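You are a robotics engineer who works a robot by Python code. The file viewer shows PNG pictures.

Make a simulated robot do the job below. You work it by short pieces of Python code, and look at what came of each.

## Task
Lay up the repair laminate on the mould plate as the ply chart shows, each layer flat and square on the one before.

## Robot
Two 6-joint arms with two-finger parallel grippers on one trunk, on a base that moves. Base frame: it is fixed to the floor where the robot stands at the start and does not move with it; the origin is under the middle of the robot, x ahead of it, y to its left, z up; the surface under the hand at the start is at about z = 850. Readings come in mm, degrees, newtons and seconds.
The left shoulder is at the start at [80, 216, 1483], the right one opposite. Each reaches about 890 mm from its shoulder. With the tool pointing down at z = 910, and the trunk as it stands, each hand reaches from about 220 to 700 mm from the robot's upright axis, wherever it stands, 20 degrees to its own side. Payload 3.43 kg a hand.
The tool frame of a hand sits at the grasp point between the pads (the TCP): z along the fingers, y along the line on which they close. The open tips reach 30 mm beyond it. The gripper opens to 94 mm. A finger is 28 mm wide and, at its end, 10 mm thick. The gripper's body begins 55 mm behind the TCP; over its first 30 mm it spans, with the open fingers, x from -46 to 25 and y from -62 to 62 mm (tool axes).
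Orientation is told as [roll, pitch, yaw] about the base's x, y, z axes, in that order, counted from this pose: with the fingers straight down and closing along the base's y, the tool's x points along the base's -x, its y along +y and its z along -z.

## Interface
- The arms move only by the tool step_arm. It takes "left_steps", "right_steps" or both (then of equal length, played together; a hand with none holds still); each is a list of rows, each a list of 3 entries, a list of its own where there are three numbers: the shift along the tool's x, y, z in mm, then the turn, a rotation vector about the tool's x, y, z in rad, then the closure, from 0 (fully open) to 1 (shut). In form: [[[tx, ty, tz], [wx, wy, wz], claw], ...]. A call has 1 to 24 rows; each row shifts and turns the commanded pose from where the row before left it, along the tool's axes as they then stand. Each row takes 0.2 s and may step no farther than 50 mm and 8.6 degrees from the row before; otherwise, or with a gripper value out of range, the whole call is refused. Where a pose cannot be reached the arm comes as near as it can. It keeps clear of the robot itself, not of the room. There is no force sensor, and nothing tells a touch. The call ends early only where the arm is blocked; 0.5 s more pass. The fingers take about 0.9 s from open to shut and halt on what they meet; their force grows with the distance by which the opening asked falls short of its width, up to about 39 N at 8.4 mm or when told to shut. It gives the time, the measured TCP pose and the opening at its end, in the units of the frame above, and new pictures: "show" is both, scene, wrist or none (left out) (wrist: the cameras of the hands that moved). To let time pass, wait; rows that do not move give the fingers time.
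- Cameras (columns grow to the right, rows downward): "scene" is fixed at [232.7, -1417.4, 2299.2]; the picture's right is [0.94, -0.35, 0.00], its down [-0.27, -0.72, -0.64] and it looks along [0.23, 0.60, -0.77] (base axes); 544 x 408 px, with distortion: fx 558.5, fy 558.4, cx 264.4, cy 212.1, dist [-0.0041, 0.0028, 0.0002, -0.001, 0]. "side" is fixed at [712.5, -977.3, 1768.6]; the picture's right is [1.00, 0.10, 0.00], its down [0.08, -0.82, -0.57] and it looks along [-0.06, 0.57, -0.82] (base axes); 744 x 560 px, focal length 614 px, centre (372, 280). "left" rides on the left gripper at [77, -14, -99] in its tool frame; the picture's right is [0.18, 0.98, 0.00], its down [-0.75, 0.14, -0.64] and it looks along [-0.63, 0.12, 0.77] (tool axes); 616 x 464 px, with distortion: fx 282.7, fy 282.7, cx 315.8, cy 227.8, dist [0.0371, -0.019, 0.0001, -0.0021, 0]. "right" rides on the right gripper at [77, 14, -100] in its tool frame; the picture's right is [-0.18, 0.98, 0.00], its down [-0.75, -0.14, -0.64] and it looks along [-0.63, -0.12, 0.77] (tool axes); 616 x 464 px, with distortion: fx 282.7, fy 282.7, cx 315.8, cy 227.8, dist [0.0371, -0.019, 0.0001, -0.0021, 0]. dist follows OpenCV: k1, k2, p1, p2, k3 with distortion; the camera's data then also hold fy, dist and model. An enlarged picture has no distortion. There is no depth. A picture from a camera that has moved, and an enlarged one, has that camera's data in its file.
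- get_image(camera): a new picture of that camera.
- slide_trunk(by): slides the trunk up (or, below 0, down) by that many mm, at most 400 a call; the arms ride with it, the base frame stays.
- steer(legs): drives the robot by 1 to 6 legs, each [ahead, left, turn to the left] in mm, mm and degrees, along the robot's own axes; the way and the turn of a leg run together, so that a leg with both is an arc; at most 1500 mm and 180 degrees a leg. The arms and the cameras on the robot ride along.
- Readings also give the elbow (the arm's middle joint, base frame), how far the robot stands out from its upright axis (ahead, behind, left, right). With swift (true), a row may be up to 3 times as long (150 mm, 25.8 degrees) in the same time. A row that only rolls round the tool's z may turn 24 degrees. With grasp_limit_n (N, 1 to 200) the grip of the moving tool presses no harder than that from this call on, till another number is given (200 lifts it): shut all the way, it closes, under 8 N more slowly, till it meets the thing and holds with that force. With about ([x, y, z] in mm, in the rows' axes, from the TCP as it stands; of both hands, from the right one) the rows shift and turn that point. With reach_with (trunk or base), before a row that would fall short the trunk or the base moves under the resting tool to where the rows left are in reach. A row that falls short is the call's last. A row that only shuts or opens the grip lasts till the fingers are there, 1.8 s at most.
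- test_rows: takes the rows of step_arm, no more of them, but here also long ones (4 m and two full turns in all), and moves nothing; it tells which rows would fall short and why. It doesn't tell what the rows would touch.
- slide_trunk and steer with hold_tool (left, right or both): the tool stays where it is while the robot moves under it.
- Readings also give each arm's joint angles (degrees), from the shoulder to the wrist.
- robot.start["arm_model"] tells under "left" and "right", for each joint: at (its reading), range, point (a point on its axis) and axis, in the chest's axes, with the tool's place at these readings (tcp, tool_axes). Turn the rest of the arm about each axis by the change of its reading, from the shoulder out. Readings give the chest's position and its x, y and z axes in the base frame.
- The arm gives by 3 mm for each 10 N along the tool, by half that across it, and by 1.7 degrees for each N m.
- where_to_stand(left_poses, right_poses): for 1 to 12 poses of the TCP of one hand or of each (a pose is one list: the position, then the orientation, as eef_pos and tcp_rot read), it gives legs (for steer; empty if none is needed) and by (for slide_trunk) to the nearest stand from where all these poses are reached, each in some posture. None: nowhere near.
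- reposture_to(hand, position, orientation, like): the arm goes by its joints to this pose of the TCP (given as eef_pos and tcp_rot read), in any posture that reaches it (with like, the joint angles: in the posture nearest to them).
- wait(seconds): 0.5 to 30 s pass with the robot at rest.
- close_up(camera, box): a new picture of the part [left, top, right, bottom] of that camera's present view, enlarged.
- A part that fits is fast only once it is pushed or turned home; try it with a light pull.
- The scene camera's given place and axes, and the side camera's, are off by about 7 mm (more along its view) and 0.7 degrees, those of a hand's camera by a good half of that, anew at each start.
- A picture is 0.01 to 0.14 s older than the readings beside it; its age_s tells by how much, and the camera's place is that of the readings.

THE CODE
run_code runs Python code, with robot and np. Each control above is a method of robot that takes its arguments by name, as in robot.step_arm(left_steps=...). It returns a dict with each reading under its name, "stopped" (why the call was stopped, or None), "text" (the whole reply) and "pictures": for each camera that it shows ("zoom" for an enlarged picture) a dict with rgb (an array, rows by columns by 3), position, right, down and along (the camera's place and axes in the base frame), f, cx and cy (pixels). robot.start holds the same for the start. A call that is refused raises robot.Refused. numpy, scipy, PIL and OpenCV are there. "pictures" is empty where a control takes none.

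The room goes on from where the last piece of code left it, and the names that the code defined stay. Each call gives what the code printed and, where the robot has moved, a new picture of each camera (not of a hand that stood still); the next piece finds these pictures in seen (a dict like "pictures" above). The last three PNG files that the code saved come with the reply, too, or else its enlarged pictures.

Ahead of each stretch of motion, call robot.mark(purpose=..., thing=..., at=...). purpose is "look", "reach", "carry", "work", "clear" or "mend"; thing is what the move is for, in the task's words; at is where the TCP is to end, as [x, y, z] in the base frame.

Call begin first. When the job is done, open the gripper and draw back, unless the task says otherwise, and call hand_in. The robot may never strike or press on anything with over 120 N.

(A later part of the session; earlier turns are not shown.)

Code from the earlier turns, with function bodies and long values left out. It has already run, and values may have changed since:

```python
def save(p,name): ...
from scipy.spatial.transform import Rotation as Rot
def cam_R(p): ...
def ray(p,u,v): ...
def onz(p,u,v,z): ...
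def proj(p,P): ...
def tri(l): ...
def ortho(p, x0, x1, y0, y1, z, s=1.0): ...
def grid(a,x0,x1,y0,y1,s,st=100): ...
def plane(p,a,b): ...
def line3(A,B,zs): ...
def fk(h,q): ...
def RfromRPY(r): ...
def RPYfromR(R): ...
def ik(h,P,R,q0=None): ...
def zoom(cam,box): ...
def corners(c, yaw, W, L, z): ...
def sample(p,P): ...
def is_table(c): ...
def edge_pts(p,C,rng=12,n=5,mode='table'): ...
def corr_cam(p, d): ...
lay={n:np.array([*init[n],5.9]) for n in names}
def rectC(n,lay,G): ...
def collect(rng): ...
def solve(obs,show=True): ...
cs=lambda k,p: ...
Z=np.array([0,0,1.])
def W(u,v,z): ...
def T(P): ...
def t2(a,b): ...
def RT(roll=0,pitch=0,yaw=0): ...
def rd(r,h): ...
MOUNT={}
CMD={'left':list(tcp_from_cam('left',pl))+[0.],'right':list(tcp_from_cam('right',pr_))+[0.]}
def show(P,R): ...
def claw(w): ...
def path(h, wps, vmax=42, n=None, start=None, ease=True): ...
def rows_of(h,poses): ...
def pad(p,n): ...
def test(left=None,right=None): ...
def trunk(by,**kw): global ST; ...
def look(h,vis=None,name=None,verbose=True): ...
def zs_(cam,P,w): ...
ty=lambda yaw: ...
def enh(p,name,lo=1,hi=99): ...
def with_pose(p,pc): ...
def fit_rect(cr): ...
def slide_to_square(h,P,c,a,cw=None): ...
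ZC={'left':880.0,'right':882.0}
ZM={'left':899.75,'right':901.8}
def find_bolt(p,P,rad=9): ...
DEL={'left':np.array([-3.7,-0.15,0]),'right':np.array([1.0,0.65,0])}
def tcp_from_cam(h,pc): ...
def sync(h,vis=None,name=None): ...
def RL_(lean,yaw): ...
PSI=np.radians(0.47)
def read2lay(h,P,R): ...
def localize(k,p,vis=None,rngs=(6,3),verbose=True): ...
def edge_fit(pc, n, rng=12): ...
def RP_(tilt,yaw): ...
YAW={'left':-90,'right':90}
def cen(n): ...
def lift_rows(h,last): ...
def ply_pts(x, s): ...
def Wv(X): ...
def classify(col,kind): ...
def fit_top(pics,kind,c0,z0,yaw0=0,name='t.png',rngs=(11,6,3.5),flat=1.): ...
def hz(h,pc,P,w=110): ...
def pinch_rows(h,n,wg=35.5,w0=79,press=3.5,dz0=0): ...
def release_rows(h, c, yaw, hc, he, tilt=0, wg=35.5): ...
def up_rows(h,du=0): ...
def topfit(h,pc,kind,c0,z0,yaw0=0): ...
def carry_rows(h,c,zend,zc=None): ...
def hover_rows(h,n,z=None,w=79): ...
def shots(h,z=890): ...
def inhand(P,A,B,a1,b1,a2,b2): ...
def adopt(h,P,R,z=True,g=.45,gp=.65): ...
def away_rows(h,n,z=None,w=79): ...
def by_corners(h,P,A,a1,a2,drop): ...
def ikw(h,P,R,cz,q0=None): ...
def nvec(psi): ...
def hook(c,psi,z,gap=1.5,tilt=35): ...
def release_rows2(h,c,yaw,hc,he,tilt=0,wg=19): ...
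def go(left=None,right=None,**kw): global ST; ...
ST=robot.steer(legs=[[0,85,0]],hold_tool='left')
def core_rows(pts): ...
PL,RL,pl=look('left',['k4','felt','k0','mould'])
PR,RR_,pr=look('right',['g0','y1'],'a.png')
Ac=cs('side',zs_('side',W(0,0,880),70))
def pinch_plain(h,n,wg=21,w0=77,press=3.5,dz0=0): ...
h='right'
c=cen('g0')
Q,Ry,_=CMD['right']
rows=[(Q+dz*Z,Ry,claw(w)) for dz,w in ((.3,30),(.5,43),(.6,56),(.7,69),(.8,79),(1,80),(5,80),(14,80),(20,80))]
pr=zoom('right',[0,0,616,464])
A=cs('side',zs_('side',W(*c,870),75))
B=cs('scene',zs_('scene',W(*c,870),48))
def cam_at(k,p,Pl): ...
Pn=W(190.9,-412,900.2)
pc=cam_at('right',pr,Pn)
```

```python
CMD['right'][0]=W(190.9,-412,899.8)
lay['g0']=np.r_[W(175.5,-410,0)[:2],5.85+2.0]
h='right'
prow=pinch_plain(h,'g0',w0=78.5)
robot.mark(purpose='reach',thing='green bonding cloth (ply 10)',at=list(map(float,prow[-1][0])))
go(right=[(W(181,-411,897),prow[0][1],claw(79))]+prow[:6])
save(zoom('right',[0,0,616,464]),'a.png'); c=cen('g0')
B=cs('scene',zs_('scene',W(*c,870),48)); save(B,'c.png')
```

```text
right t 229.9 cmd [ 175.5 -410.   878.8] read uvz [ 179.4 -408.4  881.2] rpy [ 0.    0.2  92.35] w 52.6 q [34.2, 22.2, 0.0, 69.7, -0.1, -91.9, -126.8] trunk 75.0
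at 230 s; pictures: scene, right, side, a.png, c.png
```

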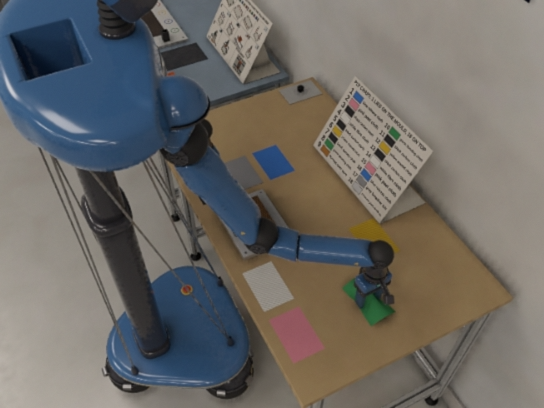

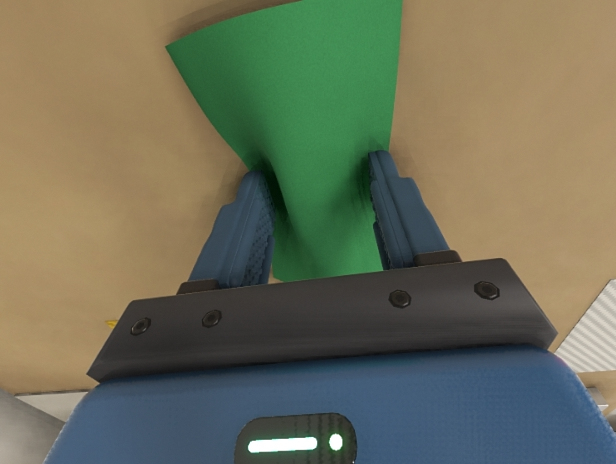

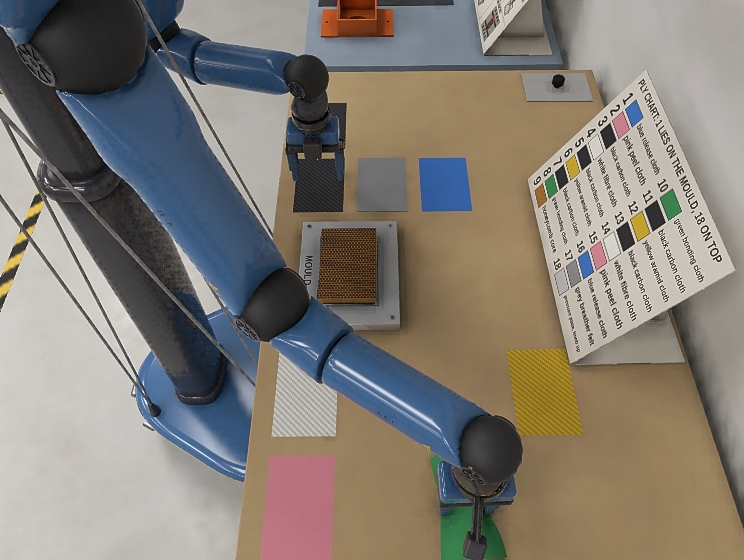

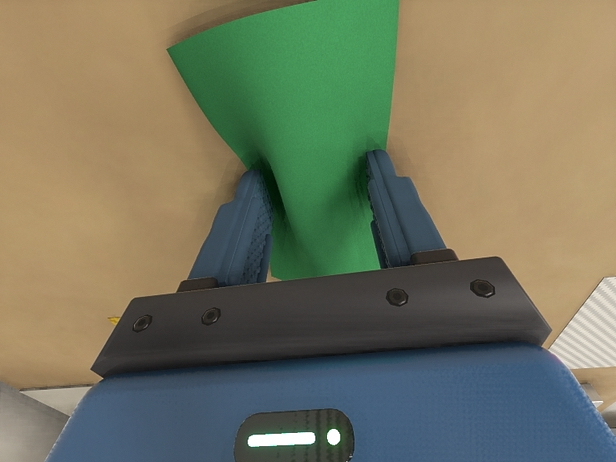

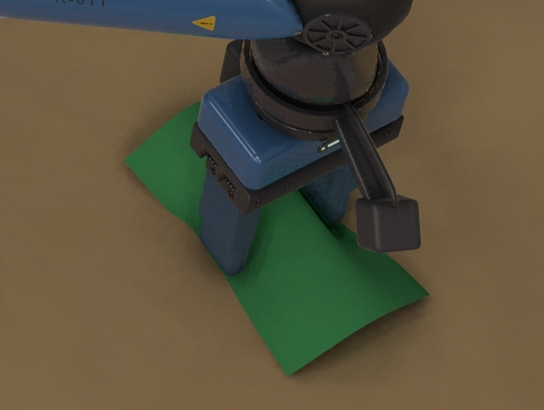

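```python
rows=prow[6:]+lift_rows('right',prow[-1]); Q,R_,c_=rows[-1]; rows+=[(Q+12*Z+W(-5,9,0)-W(0,0,0),R_,c_)]
go(right=rows)
save(zoom('right',[0,0,616,464]),'a.png')
A=cs('side',zs_('side',W(*c,880),75)); save(A,'b.png'); B=cs('scene',zs_('scene',W(*c,880),48)); save(B,'c.png')
```

```text
right t 233.9 cmd [ 170.5 -401.   919.1] read uvz [ 174.2 -397.6  916.2] rpy [ 0.1   0.1  92.35] w 20.8 q [33.4, 20.3, 0.0, 78.9, -0.1, -99.3, -126.1] trunk 75.0
at 234 s; pictures: scene, right, side, a.png, b.png, c.png
```

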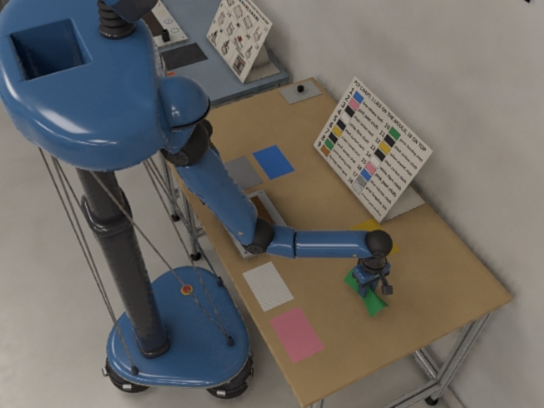

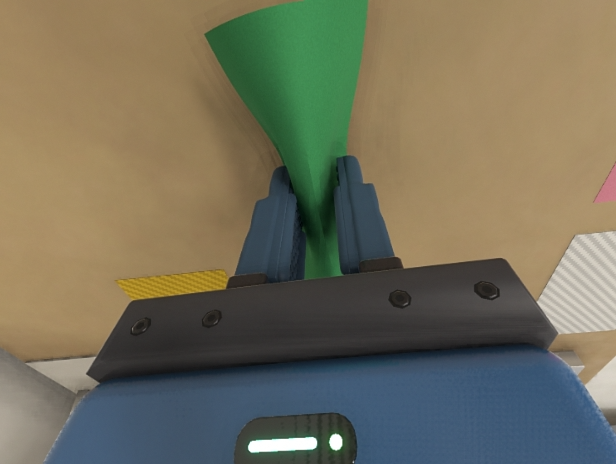

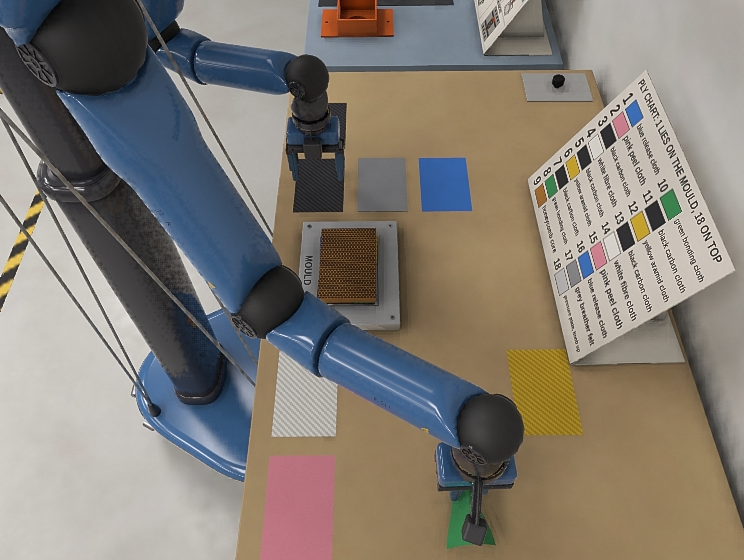

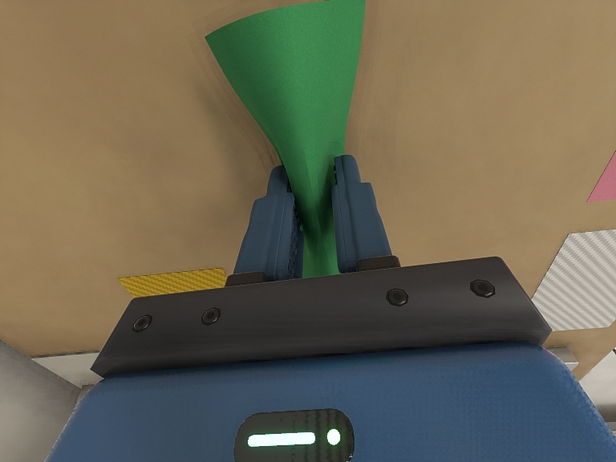

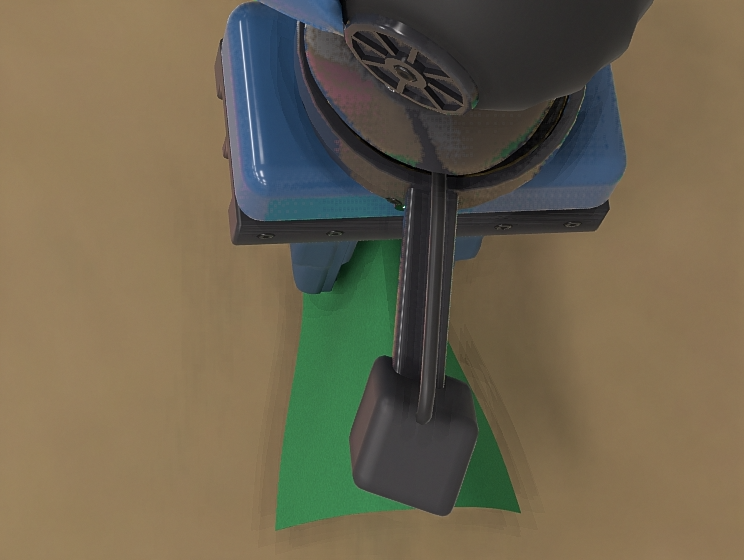

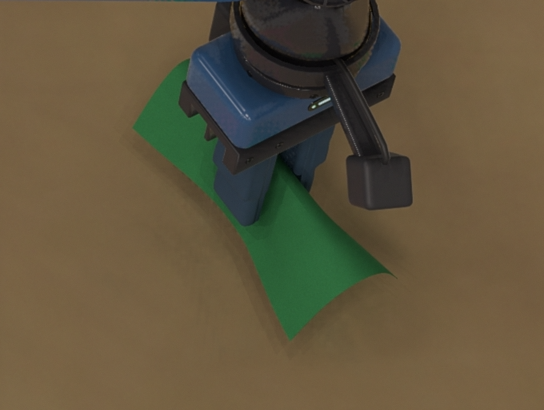

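```python
lay.pop('g0',None)
h='right'; t=T(CMD[h][0]); d=-t[:2]/np.linalg.norm(t[:2])
rows=path(h,[(W(t[0]+50*d[0],t[1]+50*d[1],945),RT(0,0,91)),(W(-90*d[0],-90*d[1],963),RT(0,0,90)),(W(0,0,953),)],vmax=42)
robot.mark(purpose='carry',thing='green bonding cloth (ply 10)',at=list(map(float,W(0,0,929))))
go(right=rows)
NEAR=['mould','felt','k4','b0','w0']
P,R,pc,A,B=shots('right',905)
```

```text
right t 236.9 cmd [  0.   0. 953.] read uvz [ -1.    3.9 950.7] rpy [-0.1   0.   90.45] w 20.8 q [-31.6, -13.3, 0.0, 125.2, -0.1, -111.9, -59.2] trunk 75.0
right 24 bolts 1 shift [ 0.  -0.6  0.3] rot [-0.06 -0.13  0.11]
right by camera uvz [ -0.5   2.9 951.6] rpy [-0.14  0.17 90.04] | minus cmd [-0.5  2.9 -1.4]
at 237 s; pictures: scene, right, side, a.png, b.png, c.png
```

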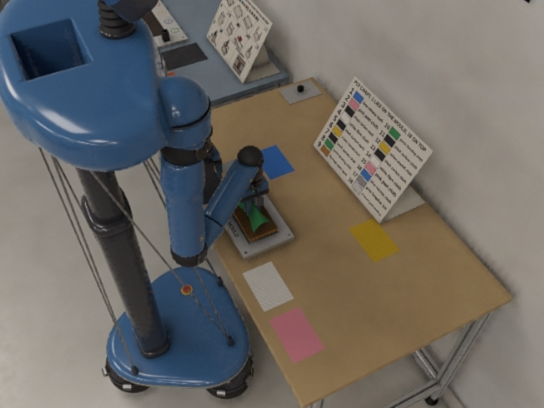

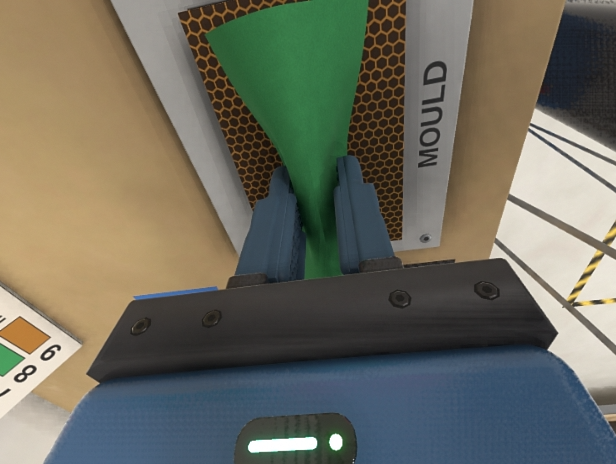

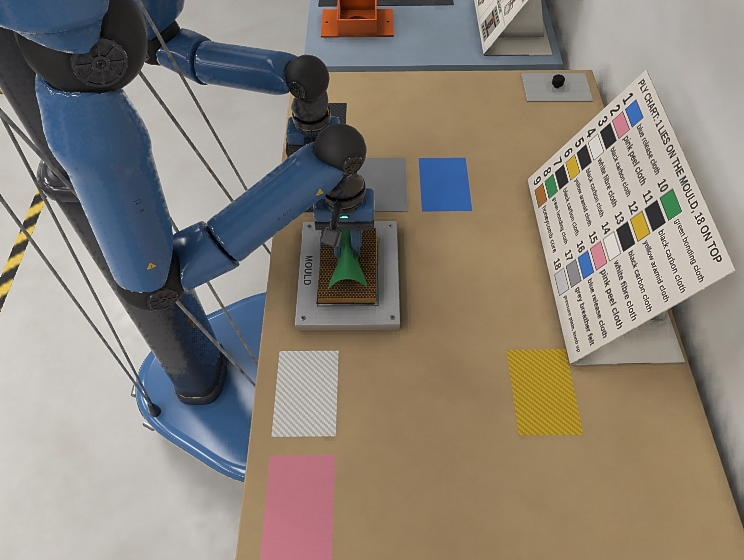

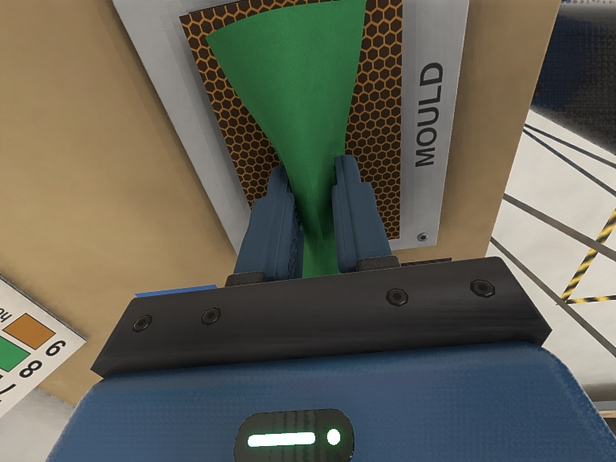

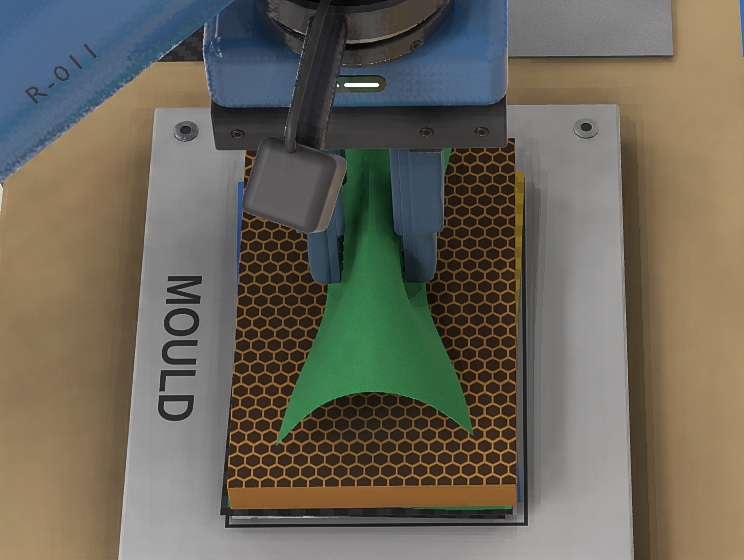

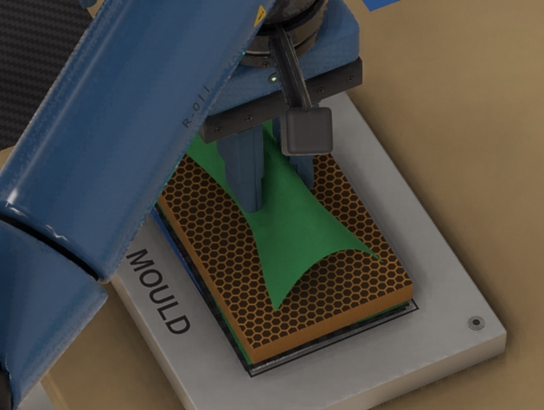

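```python
ya=inhand(P,A,B,(276,445),(277,311),(473,435),(381,262))
print(T(tri([(pc,206,37),(A,473,435),(B,381,262)])).round(1))
print('core nr',T(tri([(A,227,489),(B,252,347)])).round(1),'fr',T(tri([(A,517,485),(B,412,285),(pc,180,16)])).round(1))
print('core nl',T(tri([(pc,399.5,238),(Ac,232,84)])).round(1))
```

```text
[-32.2 -74.5 -42.8] [ 35.  -69.7 -43.9] yaw in hand 1.1
[ 34.1 -68.6 910.3]
core nr [-50.7 -76.9 891.6] fr [ 48.9 -77.4 891.4]
core nl [-50.7  74.8 893.7]
at 237 s; pictures: none, as the robot has not moved
```

```python
adopt('right',P,R)
rows=release_rows2('right',(-.8,-.5),-.7,26,26,0,wg=21)
robot.mark(purpose='carry',thing='green bonding cloth (ply 10)',at=list(map(float,rows[-1][0])))
go(right=rows[:-1])
Q,R_,c_=CMD['right']; t=T(Q); Ry=RT(0,0,90)
rows=[(Q+4*Z,R_,c_),(Q+14*Z,R_,c_),(W(t[0],t[1]-2,t[2]+26),Ry,claw(88)),(W(t[0],t[1]-4,t[2]+32),Ry,claw(80))]
robot.mark(purpose='clear',thing='green bonding cloth (ply 10)',at=list(map(float,rows[-1][0])))
go(right=rows)
P,R,pc,A,B=shots('right',900)
```

```text
right t 239.3 cmd [ -0.8  -0.5 929.3] read uvz [  1.9   0.2 929.3] rpy [ 0.2   0.1  89.35] w 89.5 q [-30.2, -14.2, 0.0, 121.8, 0.1, -107.8, -59.5] trunk 75.0
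right t 240.7 cmd [ -0.8  -4.5 961.3] read uvz [  0.9  -5.6 960.1] rpy [ 0.3   0.1  90.45] w 79.2 q [-29.6, -13.3, 0.0, 126.9, 0.2, -113.8, -61.1] trunk 75.0
right 23 bolts 1 shift [ 0.4 -0.6  0.4] rot [-0.01 -0.02  0.07]
right by camera uvz [  1.2  -5.5 961. ] rpy [ 0.24  0.03 90.18] | minus cmd [ 2.  -1.  -0.3]
at 241 s; pictures: scene, right, side, a.png, b.png, c.png
```

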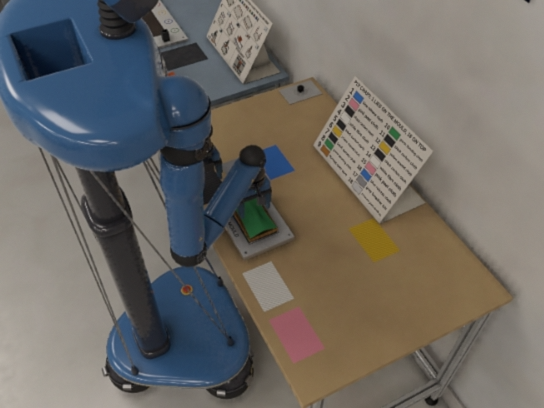

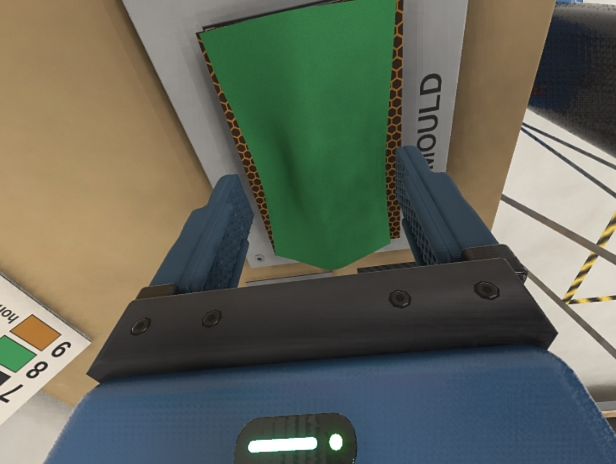

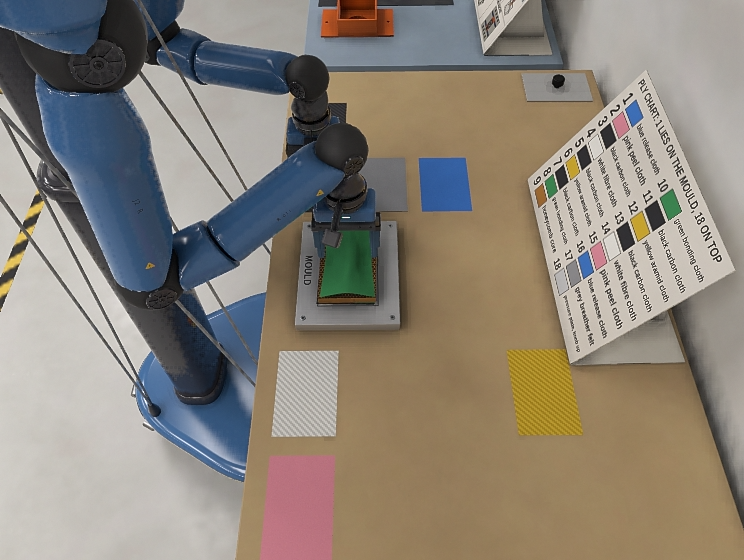

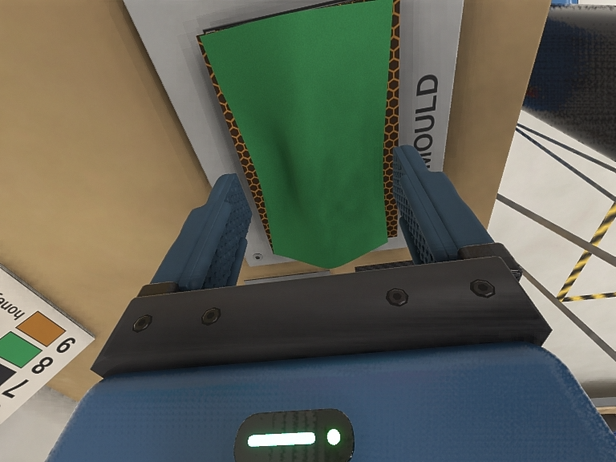

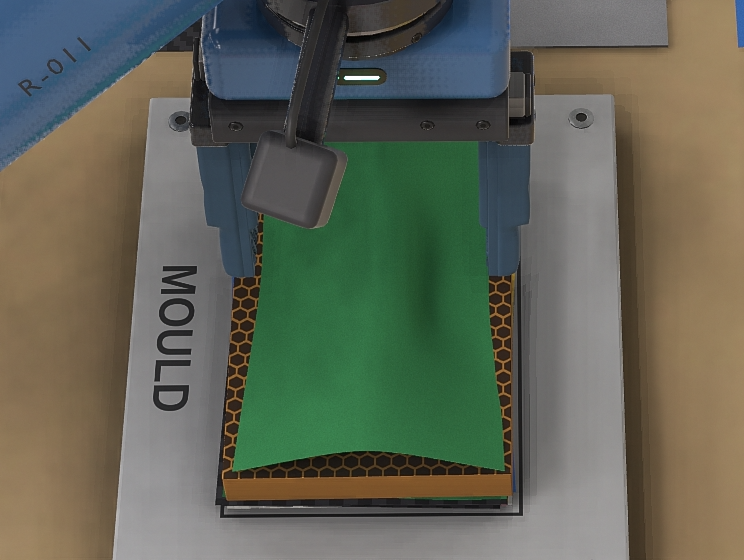

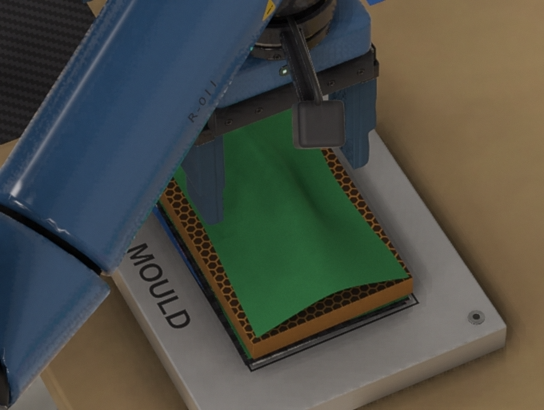

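```python
adopt('right',P,R)
z0=ZM['right']; Ry=RT(0,0,90)
rows=[(W(u,v,z0+z),Ry,claw(w)) for u,v,z,w in ((1,-2,59.5,45),(1.5,2,58,14),(2,5,55,11),(2,6,48,11),(1.5,6,41,11),(1,6,34,11),(0.3,6,28,11),(0,6,24,11),(0,6,21,11),(0,6,20,11),(0,6,24,11),(0,6,33,11),(0,4,46,11),(1,0,56,11))]
robot.mark(purpose='work',thing='green bonding cloth (ply 10): press flat',at=list(map(float,rows[9][0])))
go(right=rows)
P,R,pc,A,B=shots('right',897)
c,a,X=topfit('right',pc,'g',(0,0),897)
```

```text
right t 243.9 cmd [  1.   -0.  957.8] read uvz [ -0.2  -0.8 957.4] rpy [ 0.3   0.1  90.45] w 11.5 q [-30.3, -13.2, 0.0, 126.1, 0.2, -113.1, -60.3] trunk 75.0
right 27 bolts 1 shift [-1.1 -0.2 -0.1] rot [-0.   -0.05 -0.01]
right by camera uvz [  1.1  -1.2 957.4] rpy [ 0.11  0.07 90.01] | minus cmd [ 0.1 -1.2 -0.4]
top g centre [-3.3 -4.7] yaw -0.4 n [17, 31, 27] height above mould: corners nr,fr,fl,nl [22.  25.7 30.3 28. ] mid r,far,l,near [31.2 30.4 24.7 24.5]
at 244 s; pictures: scene, right, side, b.png, c.png, t.png
```

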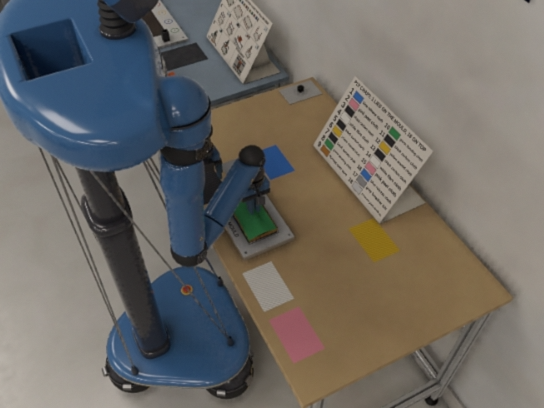

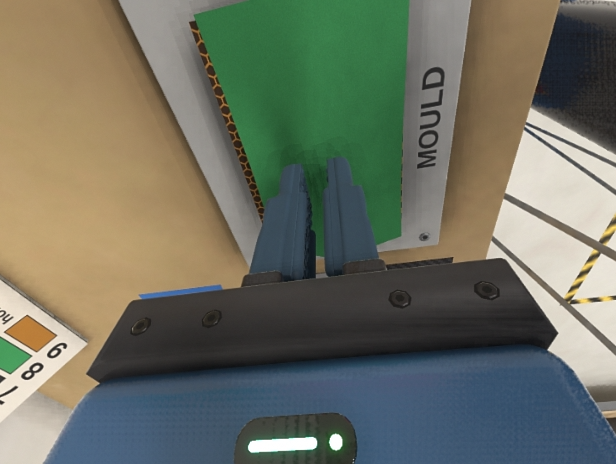

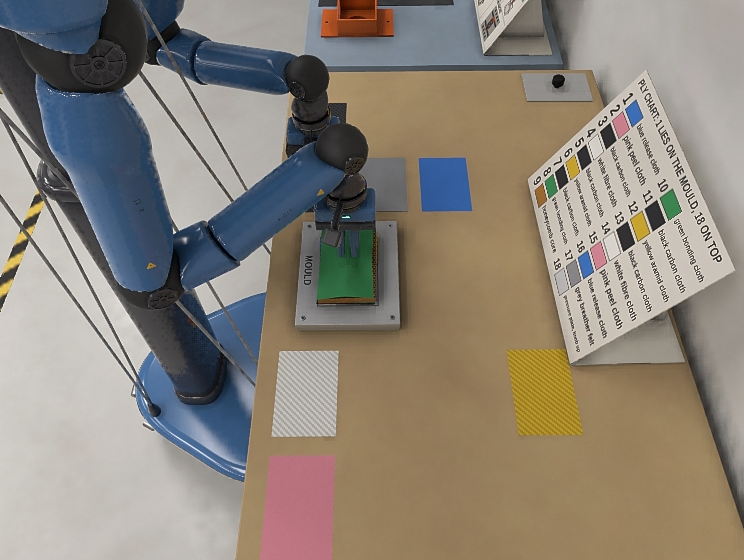

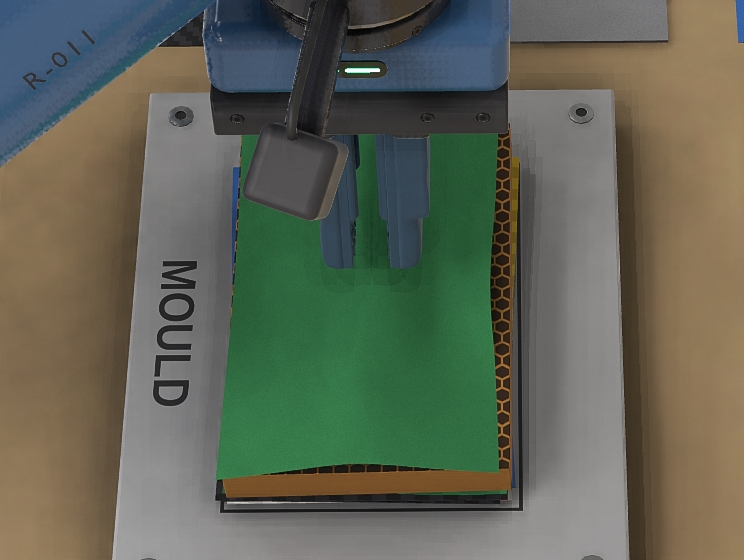

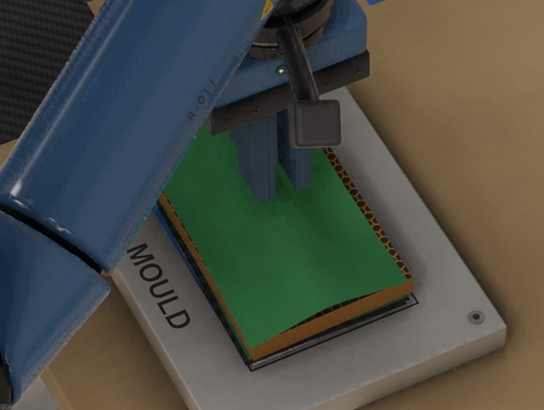

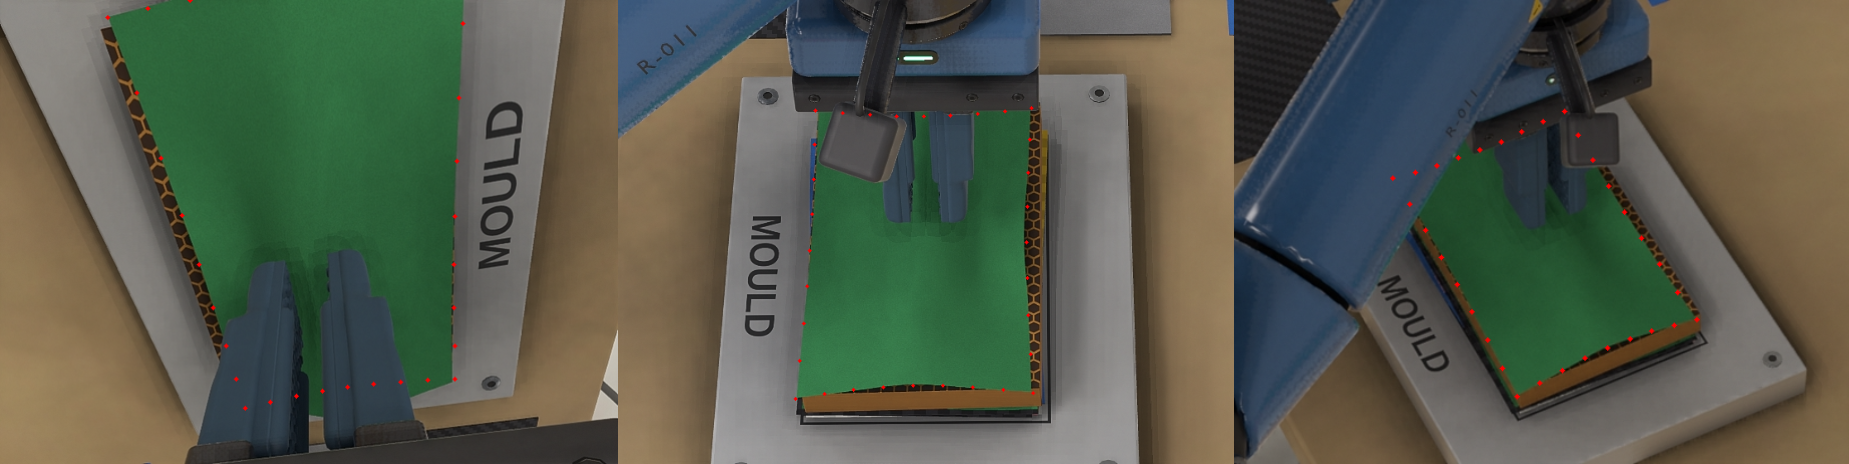

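```python
adopt('right',P,R)
robot.mark(purpose='clear',thing='green bonding cloth (ply 10)',at=list(map(float,CMD['right'][0]+28*Z)))
trunk(28,hold_tool='left')
c=np.array(cen('y1'))
rr=path('right',[(W(120,-120,975),RT(0,0,90),claw(50)),(W(c[0]-45,c[1]-5,935),None,claw(79)),(W(*c,ZC['right']+24),)],vmax=45)
robot.mark(purpose='reach',thing='yellow aramid cloth (ply 12)',at=list(map(float,rr[-1][0])))
go(right=rr)
PL,RL,pl=look('left',['k4','felt','k0','mould'],'a.png'); PR,RR_,pr=look('right',['y1'],'b.png')
Ac=cs('side',zs_('side',W(0,0,890),70)); save(Ac,'c.png')
```

```text
trunk moved 28.0 None
right t 247.9 cmd [ 319.4 -230.2  906. ] read uvz [ 320.4 -229.9  903.2] rpy [ 0.   -0.2  90.15] w 78.6 q [10.1, 36.4, 0.0, 45.5, 0.2, -81.9, -100.6] trunk 47.0
left 23 bolts 0 shift [-1.1 -2.7 -0.4] rot [ 0.03 -0.23 -0.18]
left by camera uvz [-64.9 229.6 904.1] rpy [  0.31  -0.15 -90.18] | minus cmd [0.1 0.1 0.2]
right 12 bolts 0 shift [ 1.1  1.1 -0.1] rot [ 0.03 -0.04  0.  ]
right by camera uvz [ 320.4 -233.7  904.1] rpy [-0.08 -0.09 89.71] | minus cmd [ 1.  -3.5 -1.9]
at 248 s; pictures: scene, right, side, a.png, b.png, c.png
```

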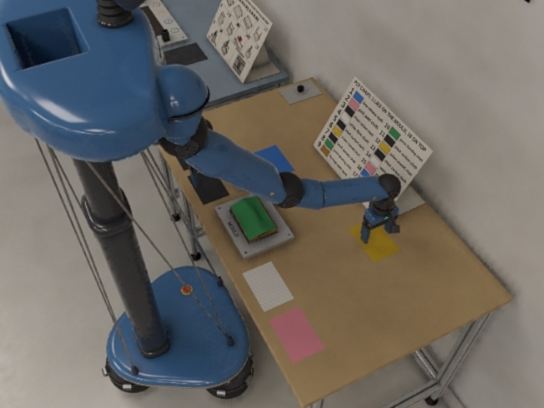

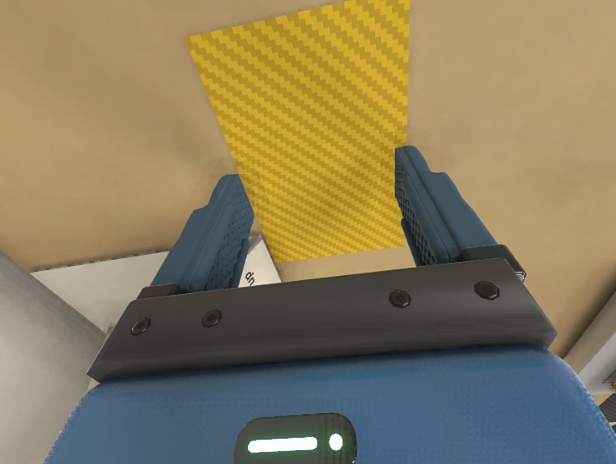

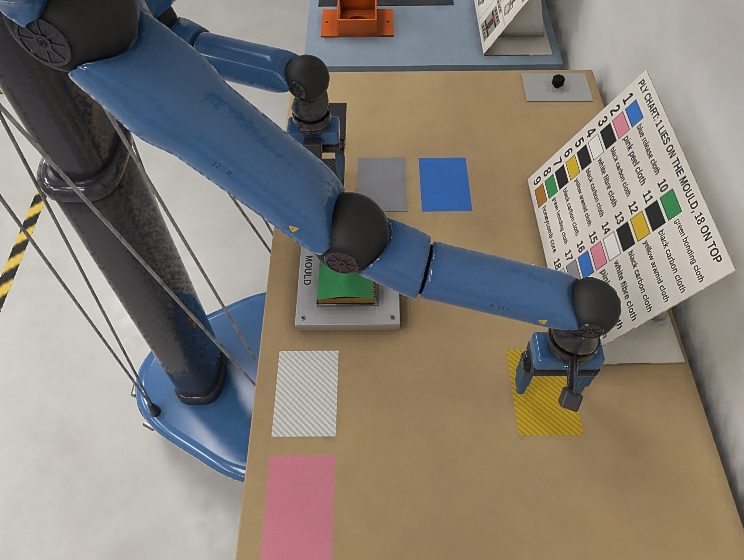

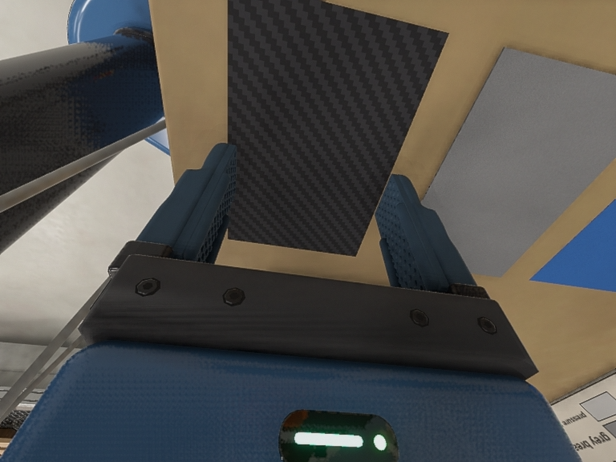

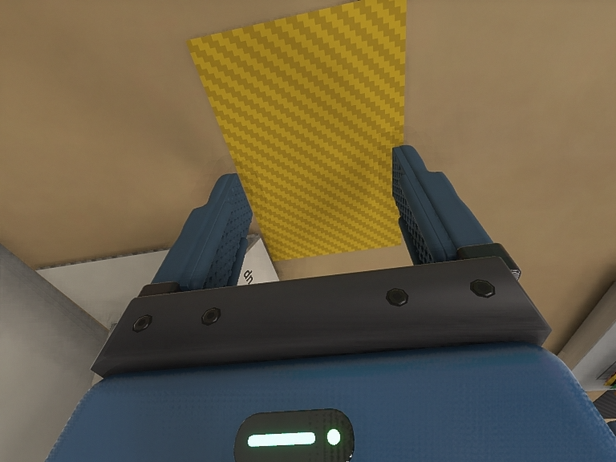

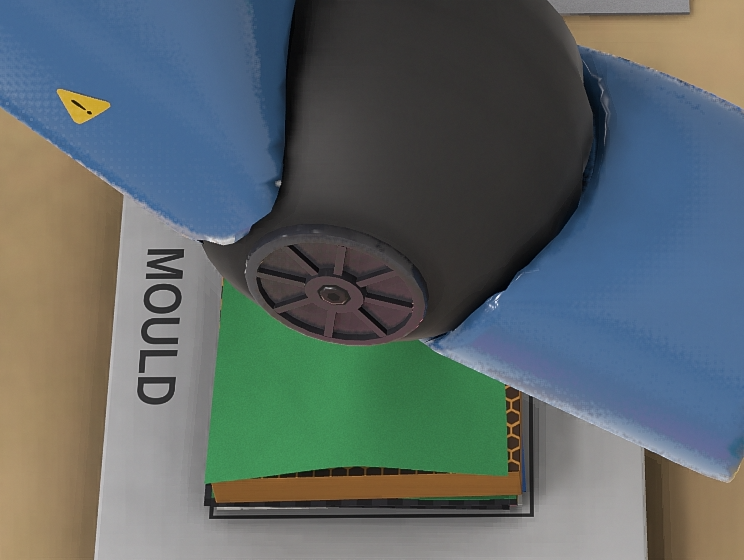

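```python
adopt('left',PL,RL,gp=.8)
rows=pinch_rows('left','k4',wg=35)
robot.mark(purpose='reach',thing='black carbon cloth (ply 11)',at=list(map(float,rows[-1][0])))
go(left=rows)
rows=carry_rows('left',(-.8,0),957,966); test(left=rows[:24]); print(len(rows), [T(r[0]).round() for r in rows])
```

```text
left t 251.5 cmd [-65.  229.8 877.1] read uvz [-67.8 229.3 881.4] rpy [ -0.1    0.   -89.65] w 34.1 q [-24.4, -29.6, 0.0, 119.0, 0.0, -89.3, -64.8] trunk 47.0
every row is in reach
13 [array([-65., 230., 881.]), array([-65., 230., 885.]), array([-65., 230., 893.]), array([-65., 230., 905.]), array([-63., 223., 921.]), array([-58., 206., 947.]), array([-51., 179., 957.]), array([-41., 145., 961.]), array([-31., 108., 964.]), array([-21.,  72., 966.]), array([-11.,  35., 966.]), array([ -4.,  11., 960.]), array([ -1.,  -0., 957.])]
at 252 s; pictures: scene, left, side
```

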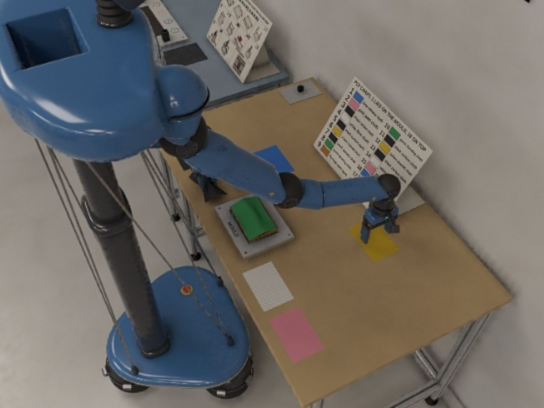

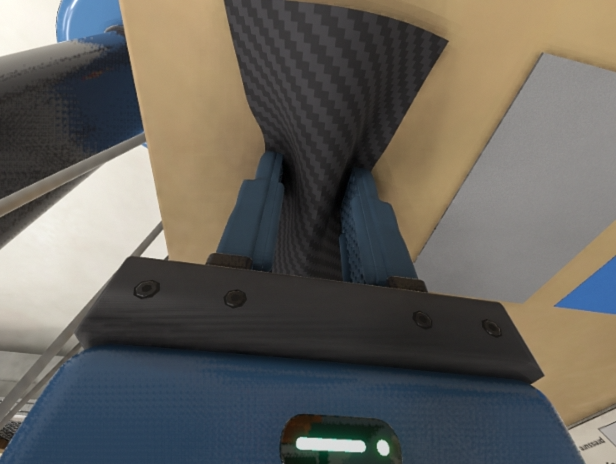

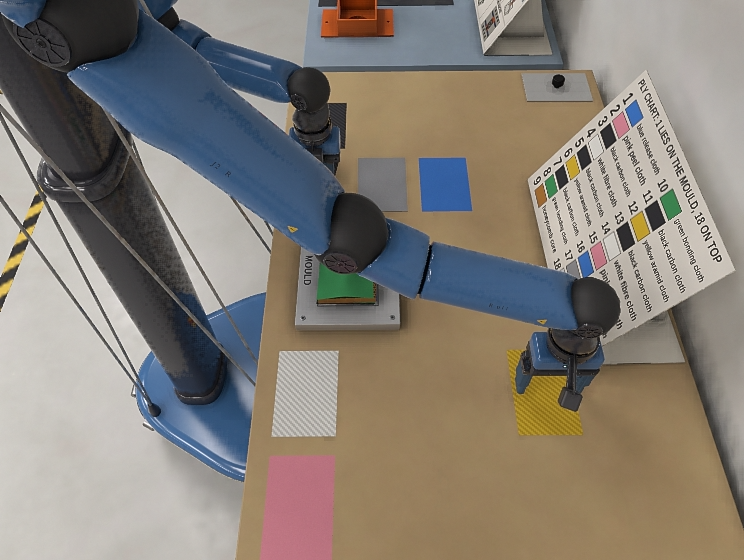

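```python
print('right elbow',T(np.array(ST['right_elbow'])).round())
lay.pop('k4',None); NEAR=['mould','felt','b0','w0','k0']
robot.mark(purpose='carry',thing='black carbon cloth (ply 11)',at=list(map(float,W(0,0,932))))
go(left=rows)
P,R,pc,A,B=shots('left',910)
```

```text
right elbow [  18. -176. 1189.]
left t 254.5 cmd [ -0.8  -0.  957. ] read uvz [ -0.8  -0.8 957.9] rpy [ -0.2    0.1  -89.35] w 34.3 q [-53.3, 3.7, 0.0, 104.2, 0.0, -108.1, -35.9] trunk 47.0
left 11 bolts 1 shift [ 0.1 -0.6  0.7] rot [0.04 0.02 0.12]
left by camera uvz [  1.4  -0.2 957.1] rpy [ -0.29   0.21 -89.91] | minus cmd [ 2.2 -0.2  0.1]
at 255 s; pictures: scene, left, side, a.png, b.png, c.png
```

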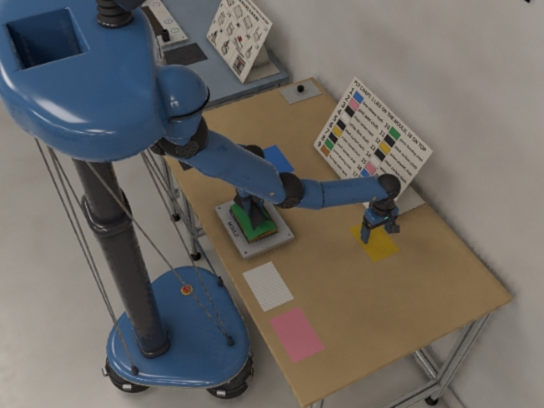

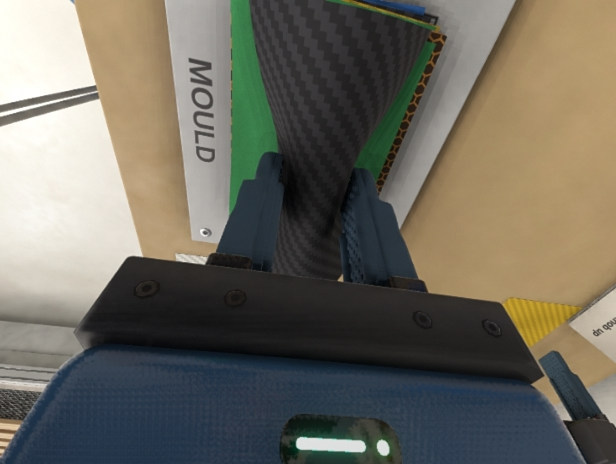

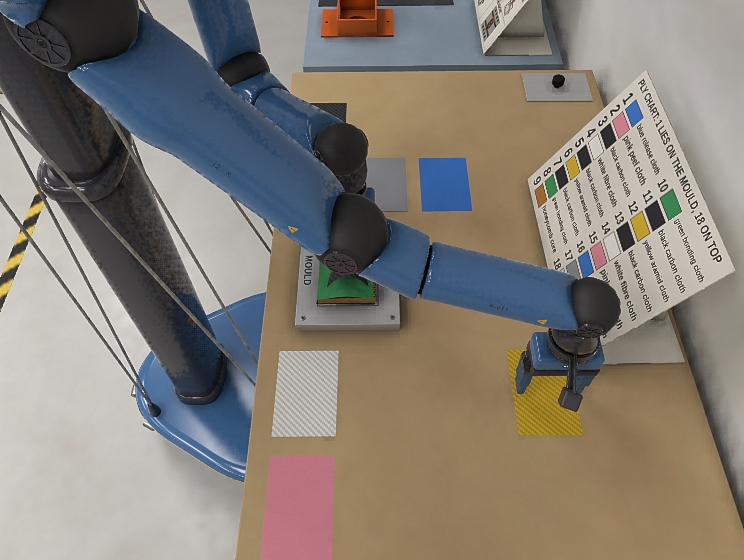

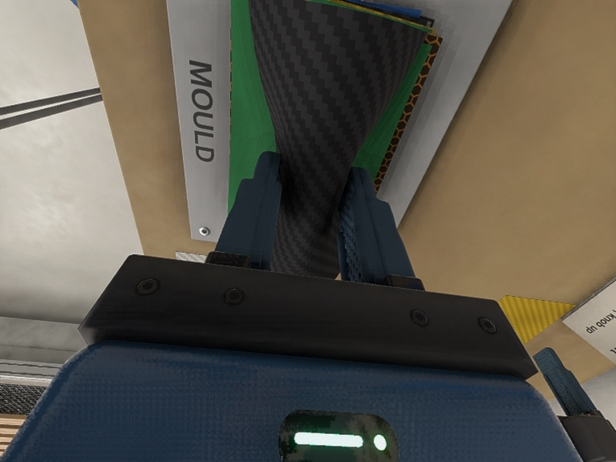

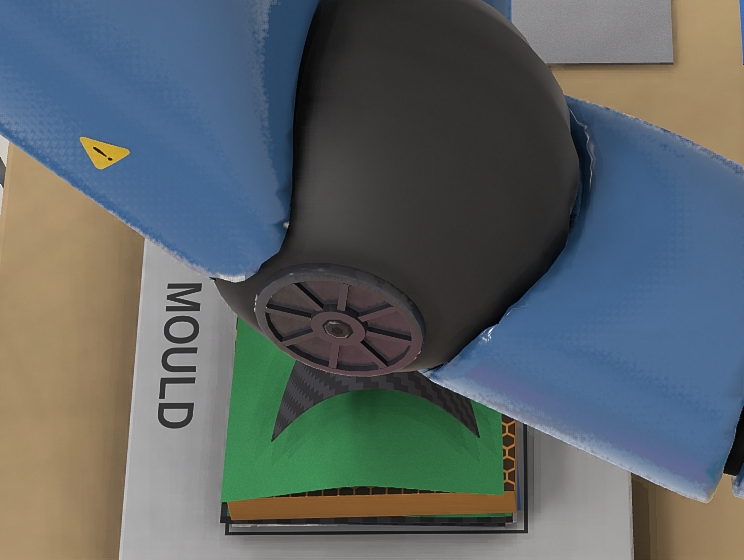

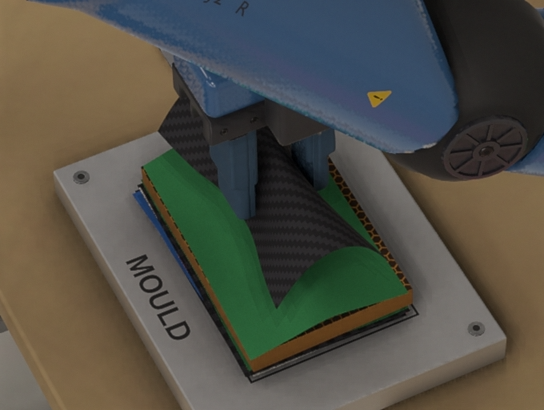

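```python
ya=inhand(P,A,B,(271,442),(276,312),(479,438),(386,257))
print(by_corners('left',P,A,(271,442),(479,438),41))
adopt('left',P,R)
rows=release_rows('left',(-1.3,0),.3,31.5,27.5,0,wg=35)
robot.mark(purpose='carry',thing='black carbon cloth (ply 11)',at=list(map(float,rows[-1][0])))
go(left=rows)
rows=away_rows('left','k0')
robot.mark(purpose='reach',thing='black carbon cloth (ply 13)',at=list(map(float,rows[-1][0])))
go(left=rows[:4])
P,R,pc,A,B=shots('left',900)
c,a,X=topfit('left',pc,'k',(0,0),899)
```

```text
[-35.3 -72.3 -41.4] [ 35.2 -69.8 -39.4] yaw in hand -0.1
corners [-33.9 -72.  916.1] [ 36.6 -70.9 916.1] -> centre v 1.2 yaw in hand -0.0
1.2208418356466382
left t 256.8 cmd [ -1.3   0.  928.8] read uvz [ -3.6   1.8 930.5] rpy [  0.2   -0.1  -88.95] w 90.0 q [-53.7, 2.4, 0.0, 100.8, -0.1, -103.0, -35.0] trunk 47.0
left t 258.2 cmd [ -8.   43.4 970.1] read uvz [-11.7  42.6 970. ] rpy [ -0.1    0.   -89.35] w 90.0 q [-50.3, -2.3, 0.0, 113.1, 0.1, -110.7, -38.8] trunk 47.0
left 17 bolts 3 shift [-0.4 -1.8 -0.3] rot [ 0.1  -0.01 -0.  ]
left by camera uvz [ -9.4  42.7 967.8] rpy [ -0.02  -0.02 -89.7 ] | minus cmd [-1.4 -0.7 -2.3]
top k centre [-6.8  1.8] yaw 0.6 n [31, 8, 17] height above mould: corners nr,fr,fl,nl [19.8 28.6 38.2 25.9] mid r,far,l,near [33.1 27.9 39.9 19.8]
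at 258 s; pictures: scene, left, side, b.png, c.png, t.png
```

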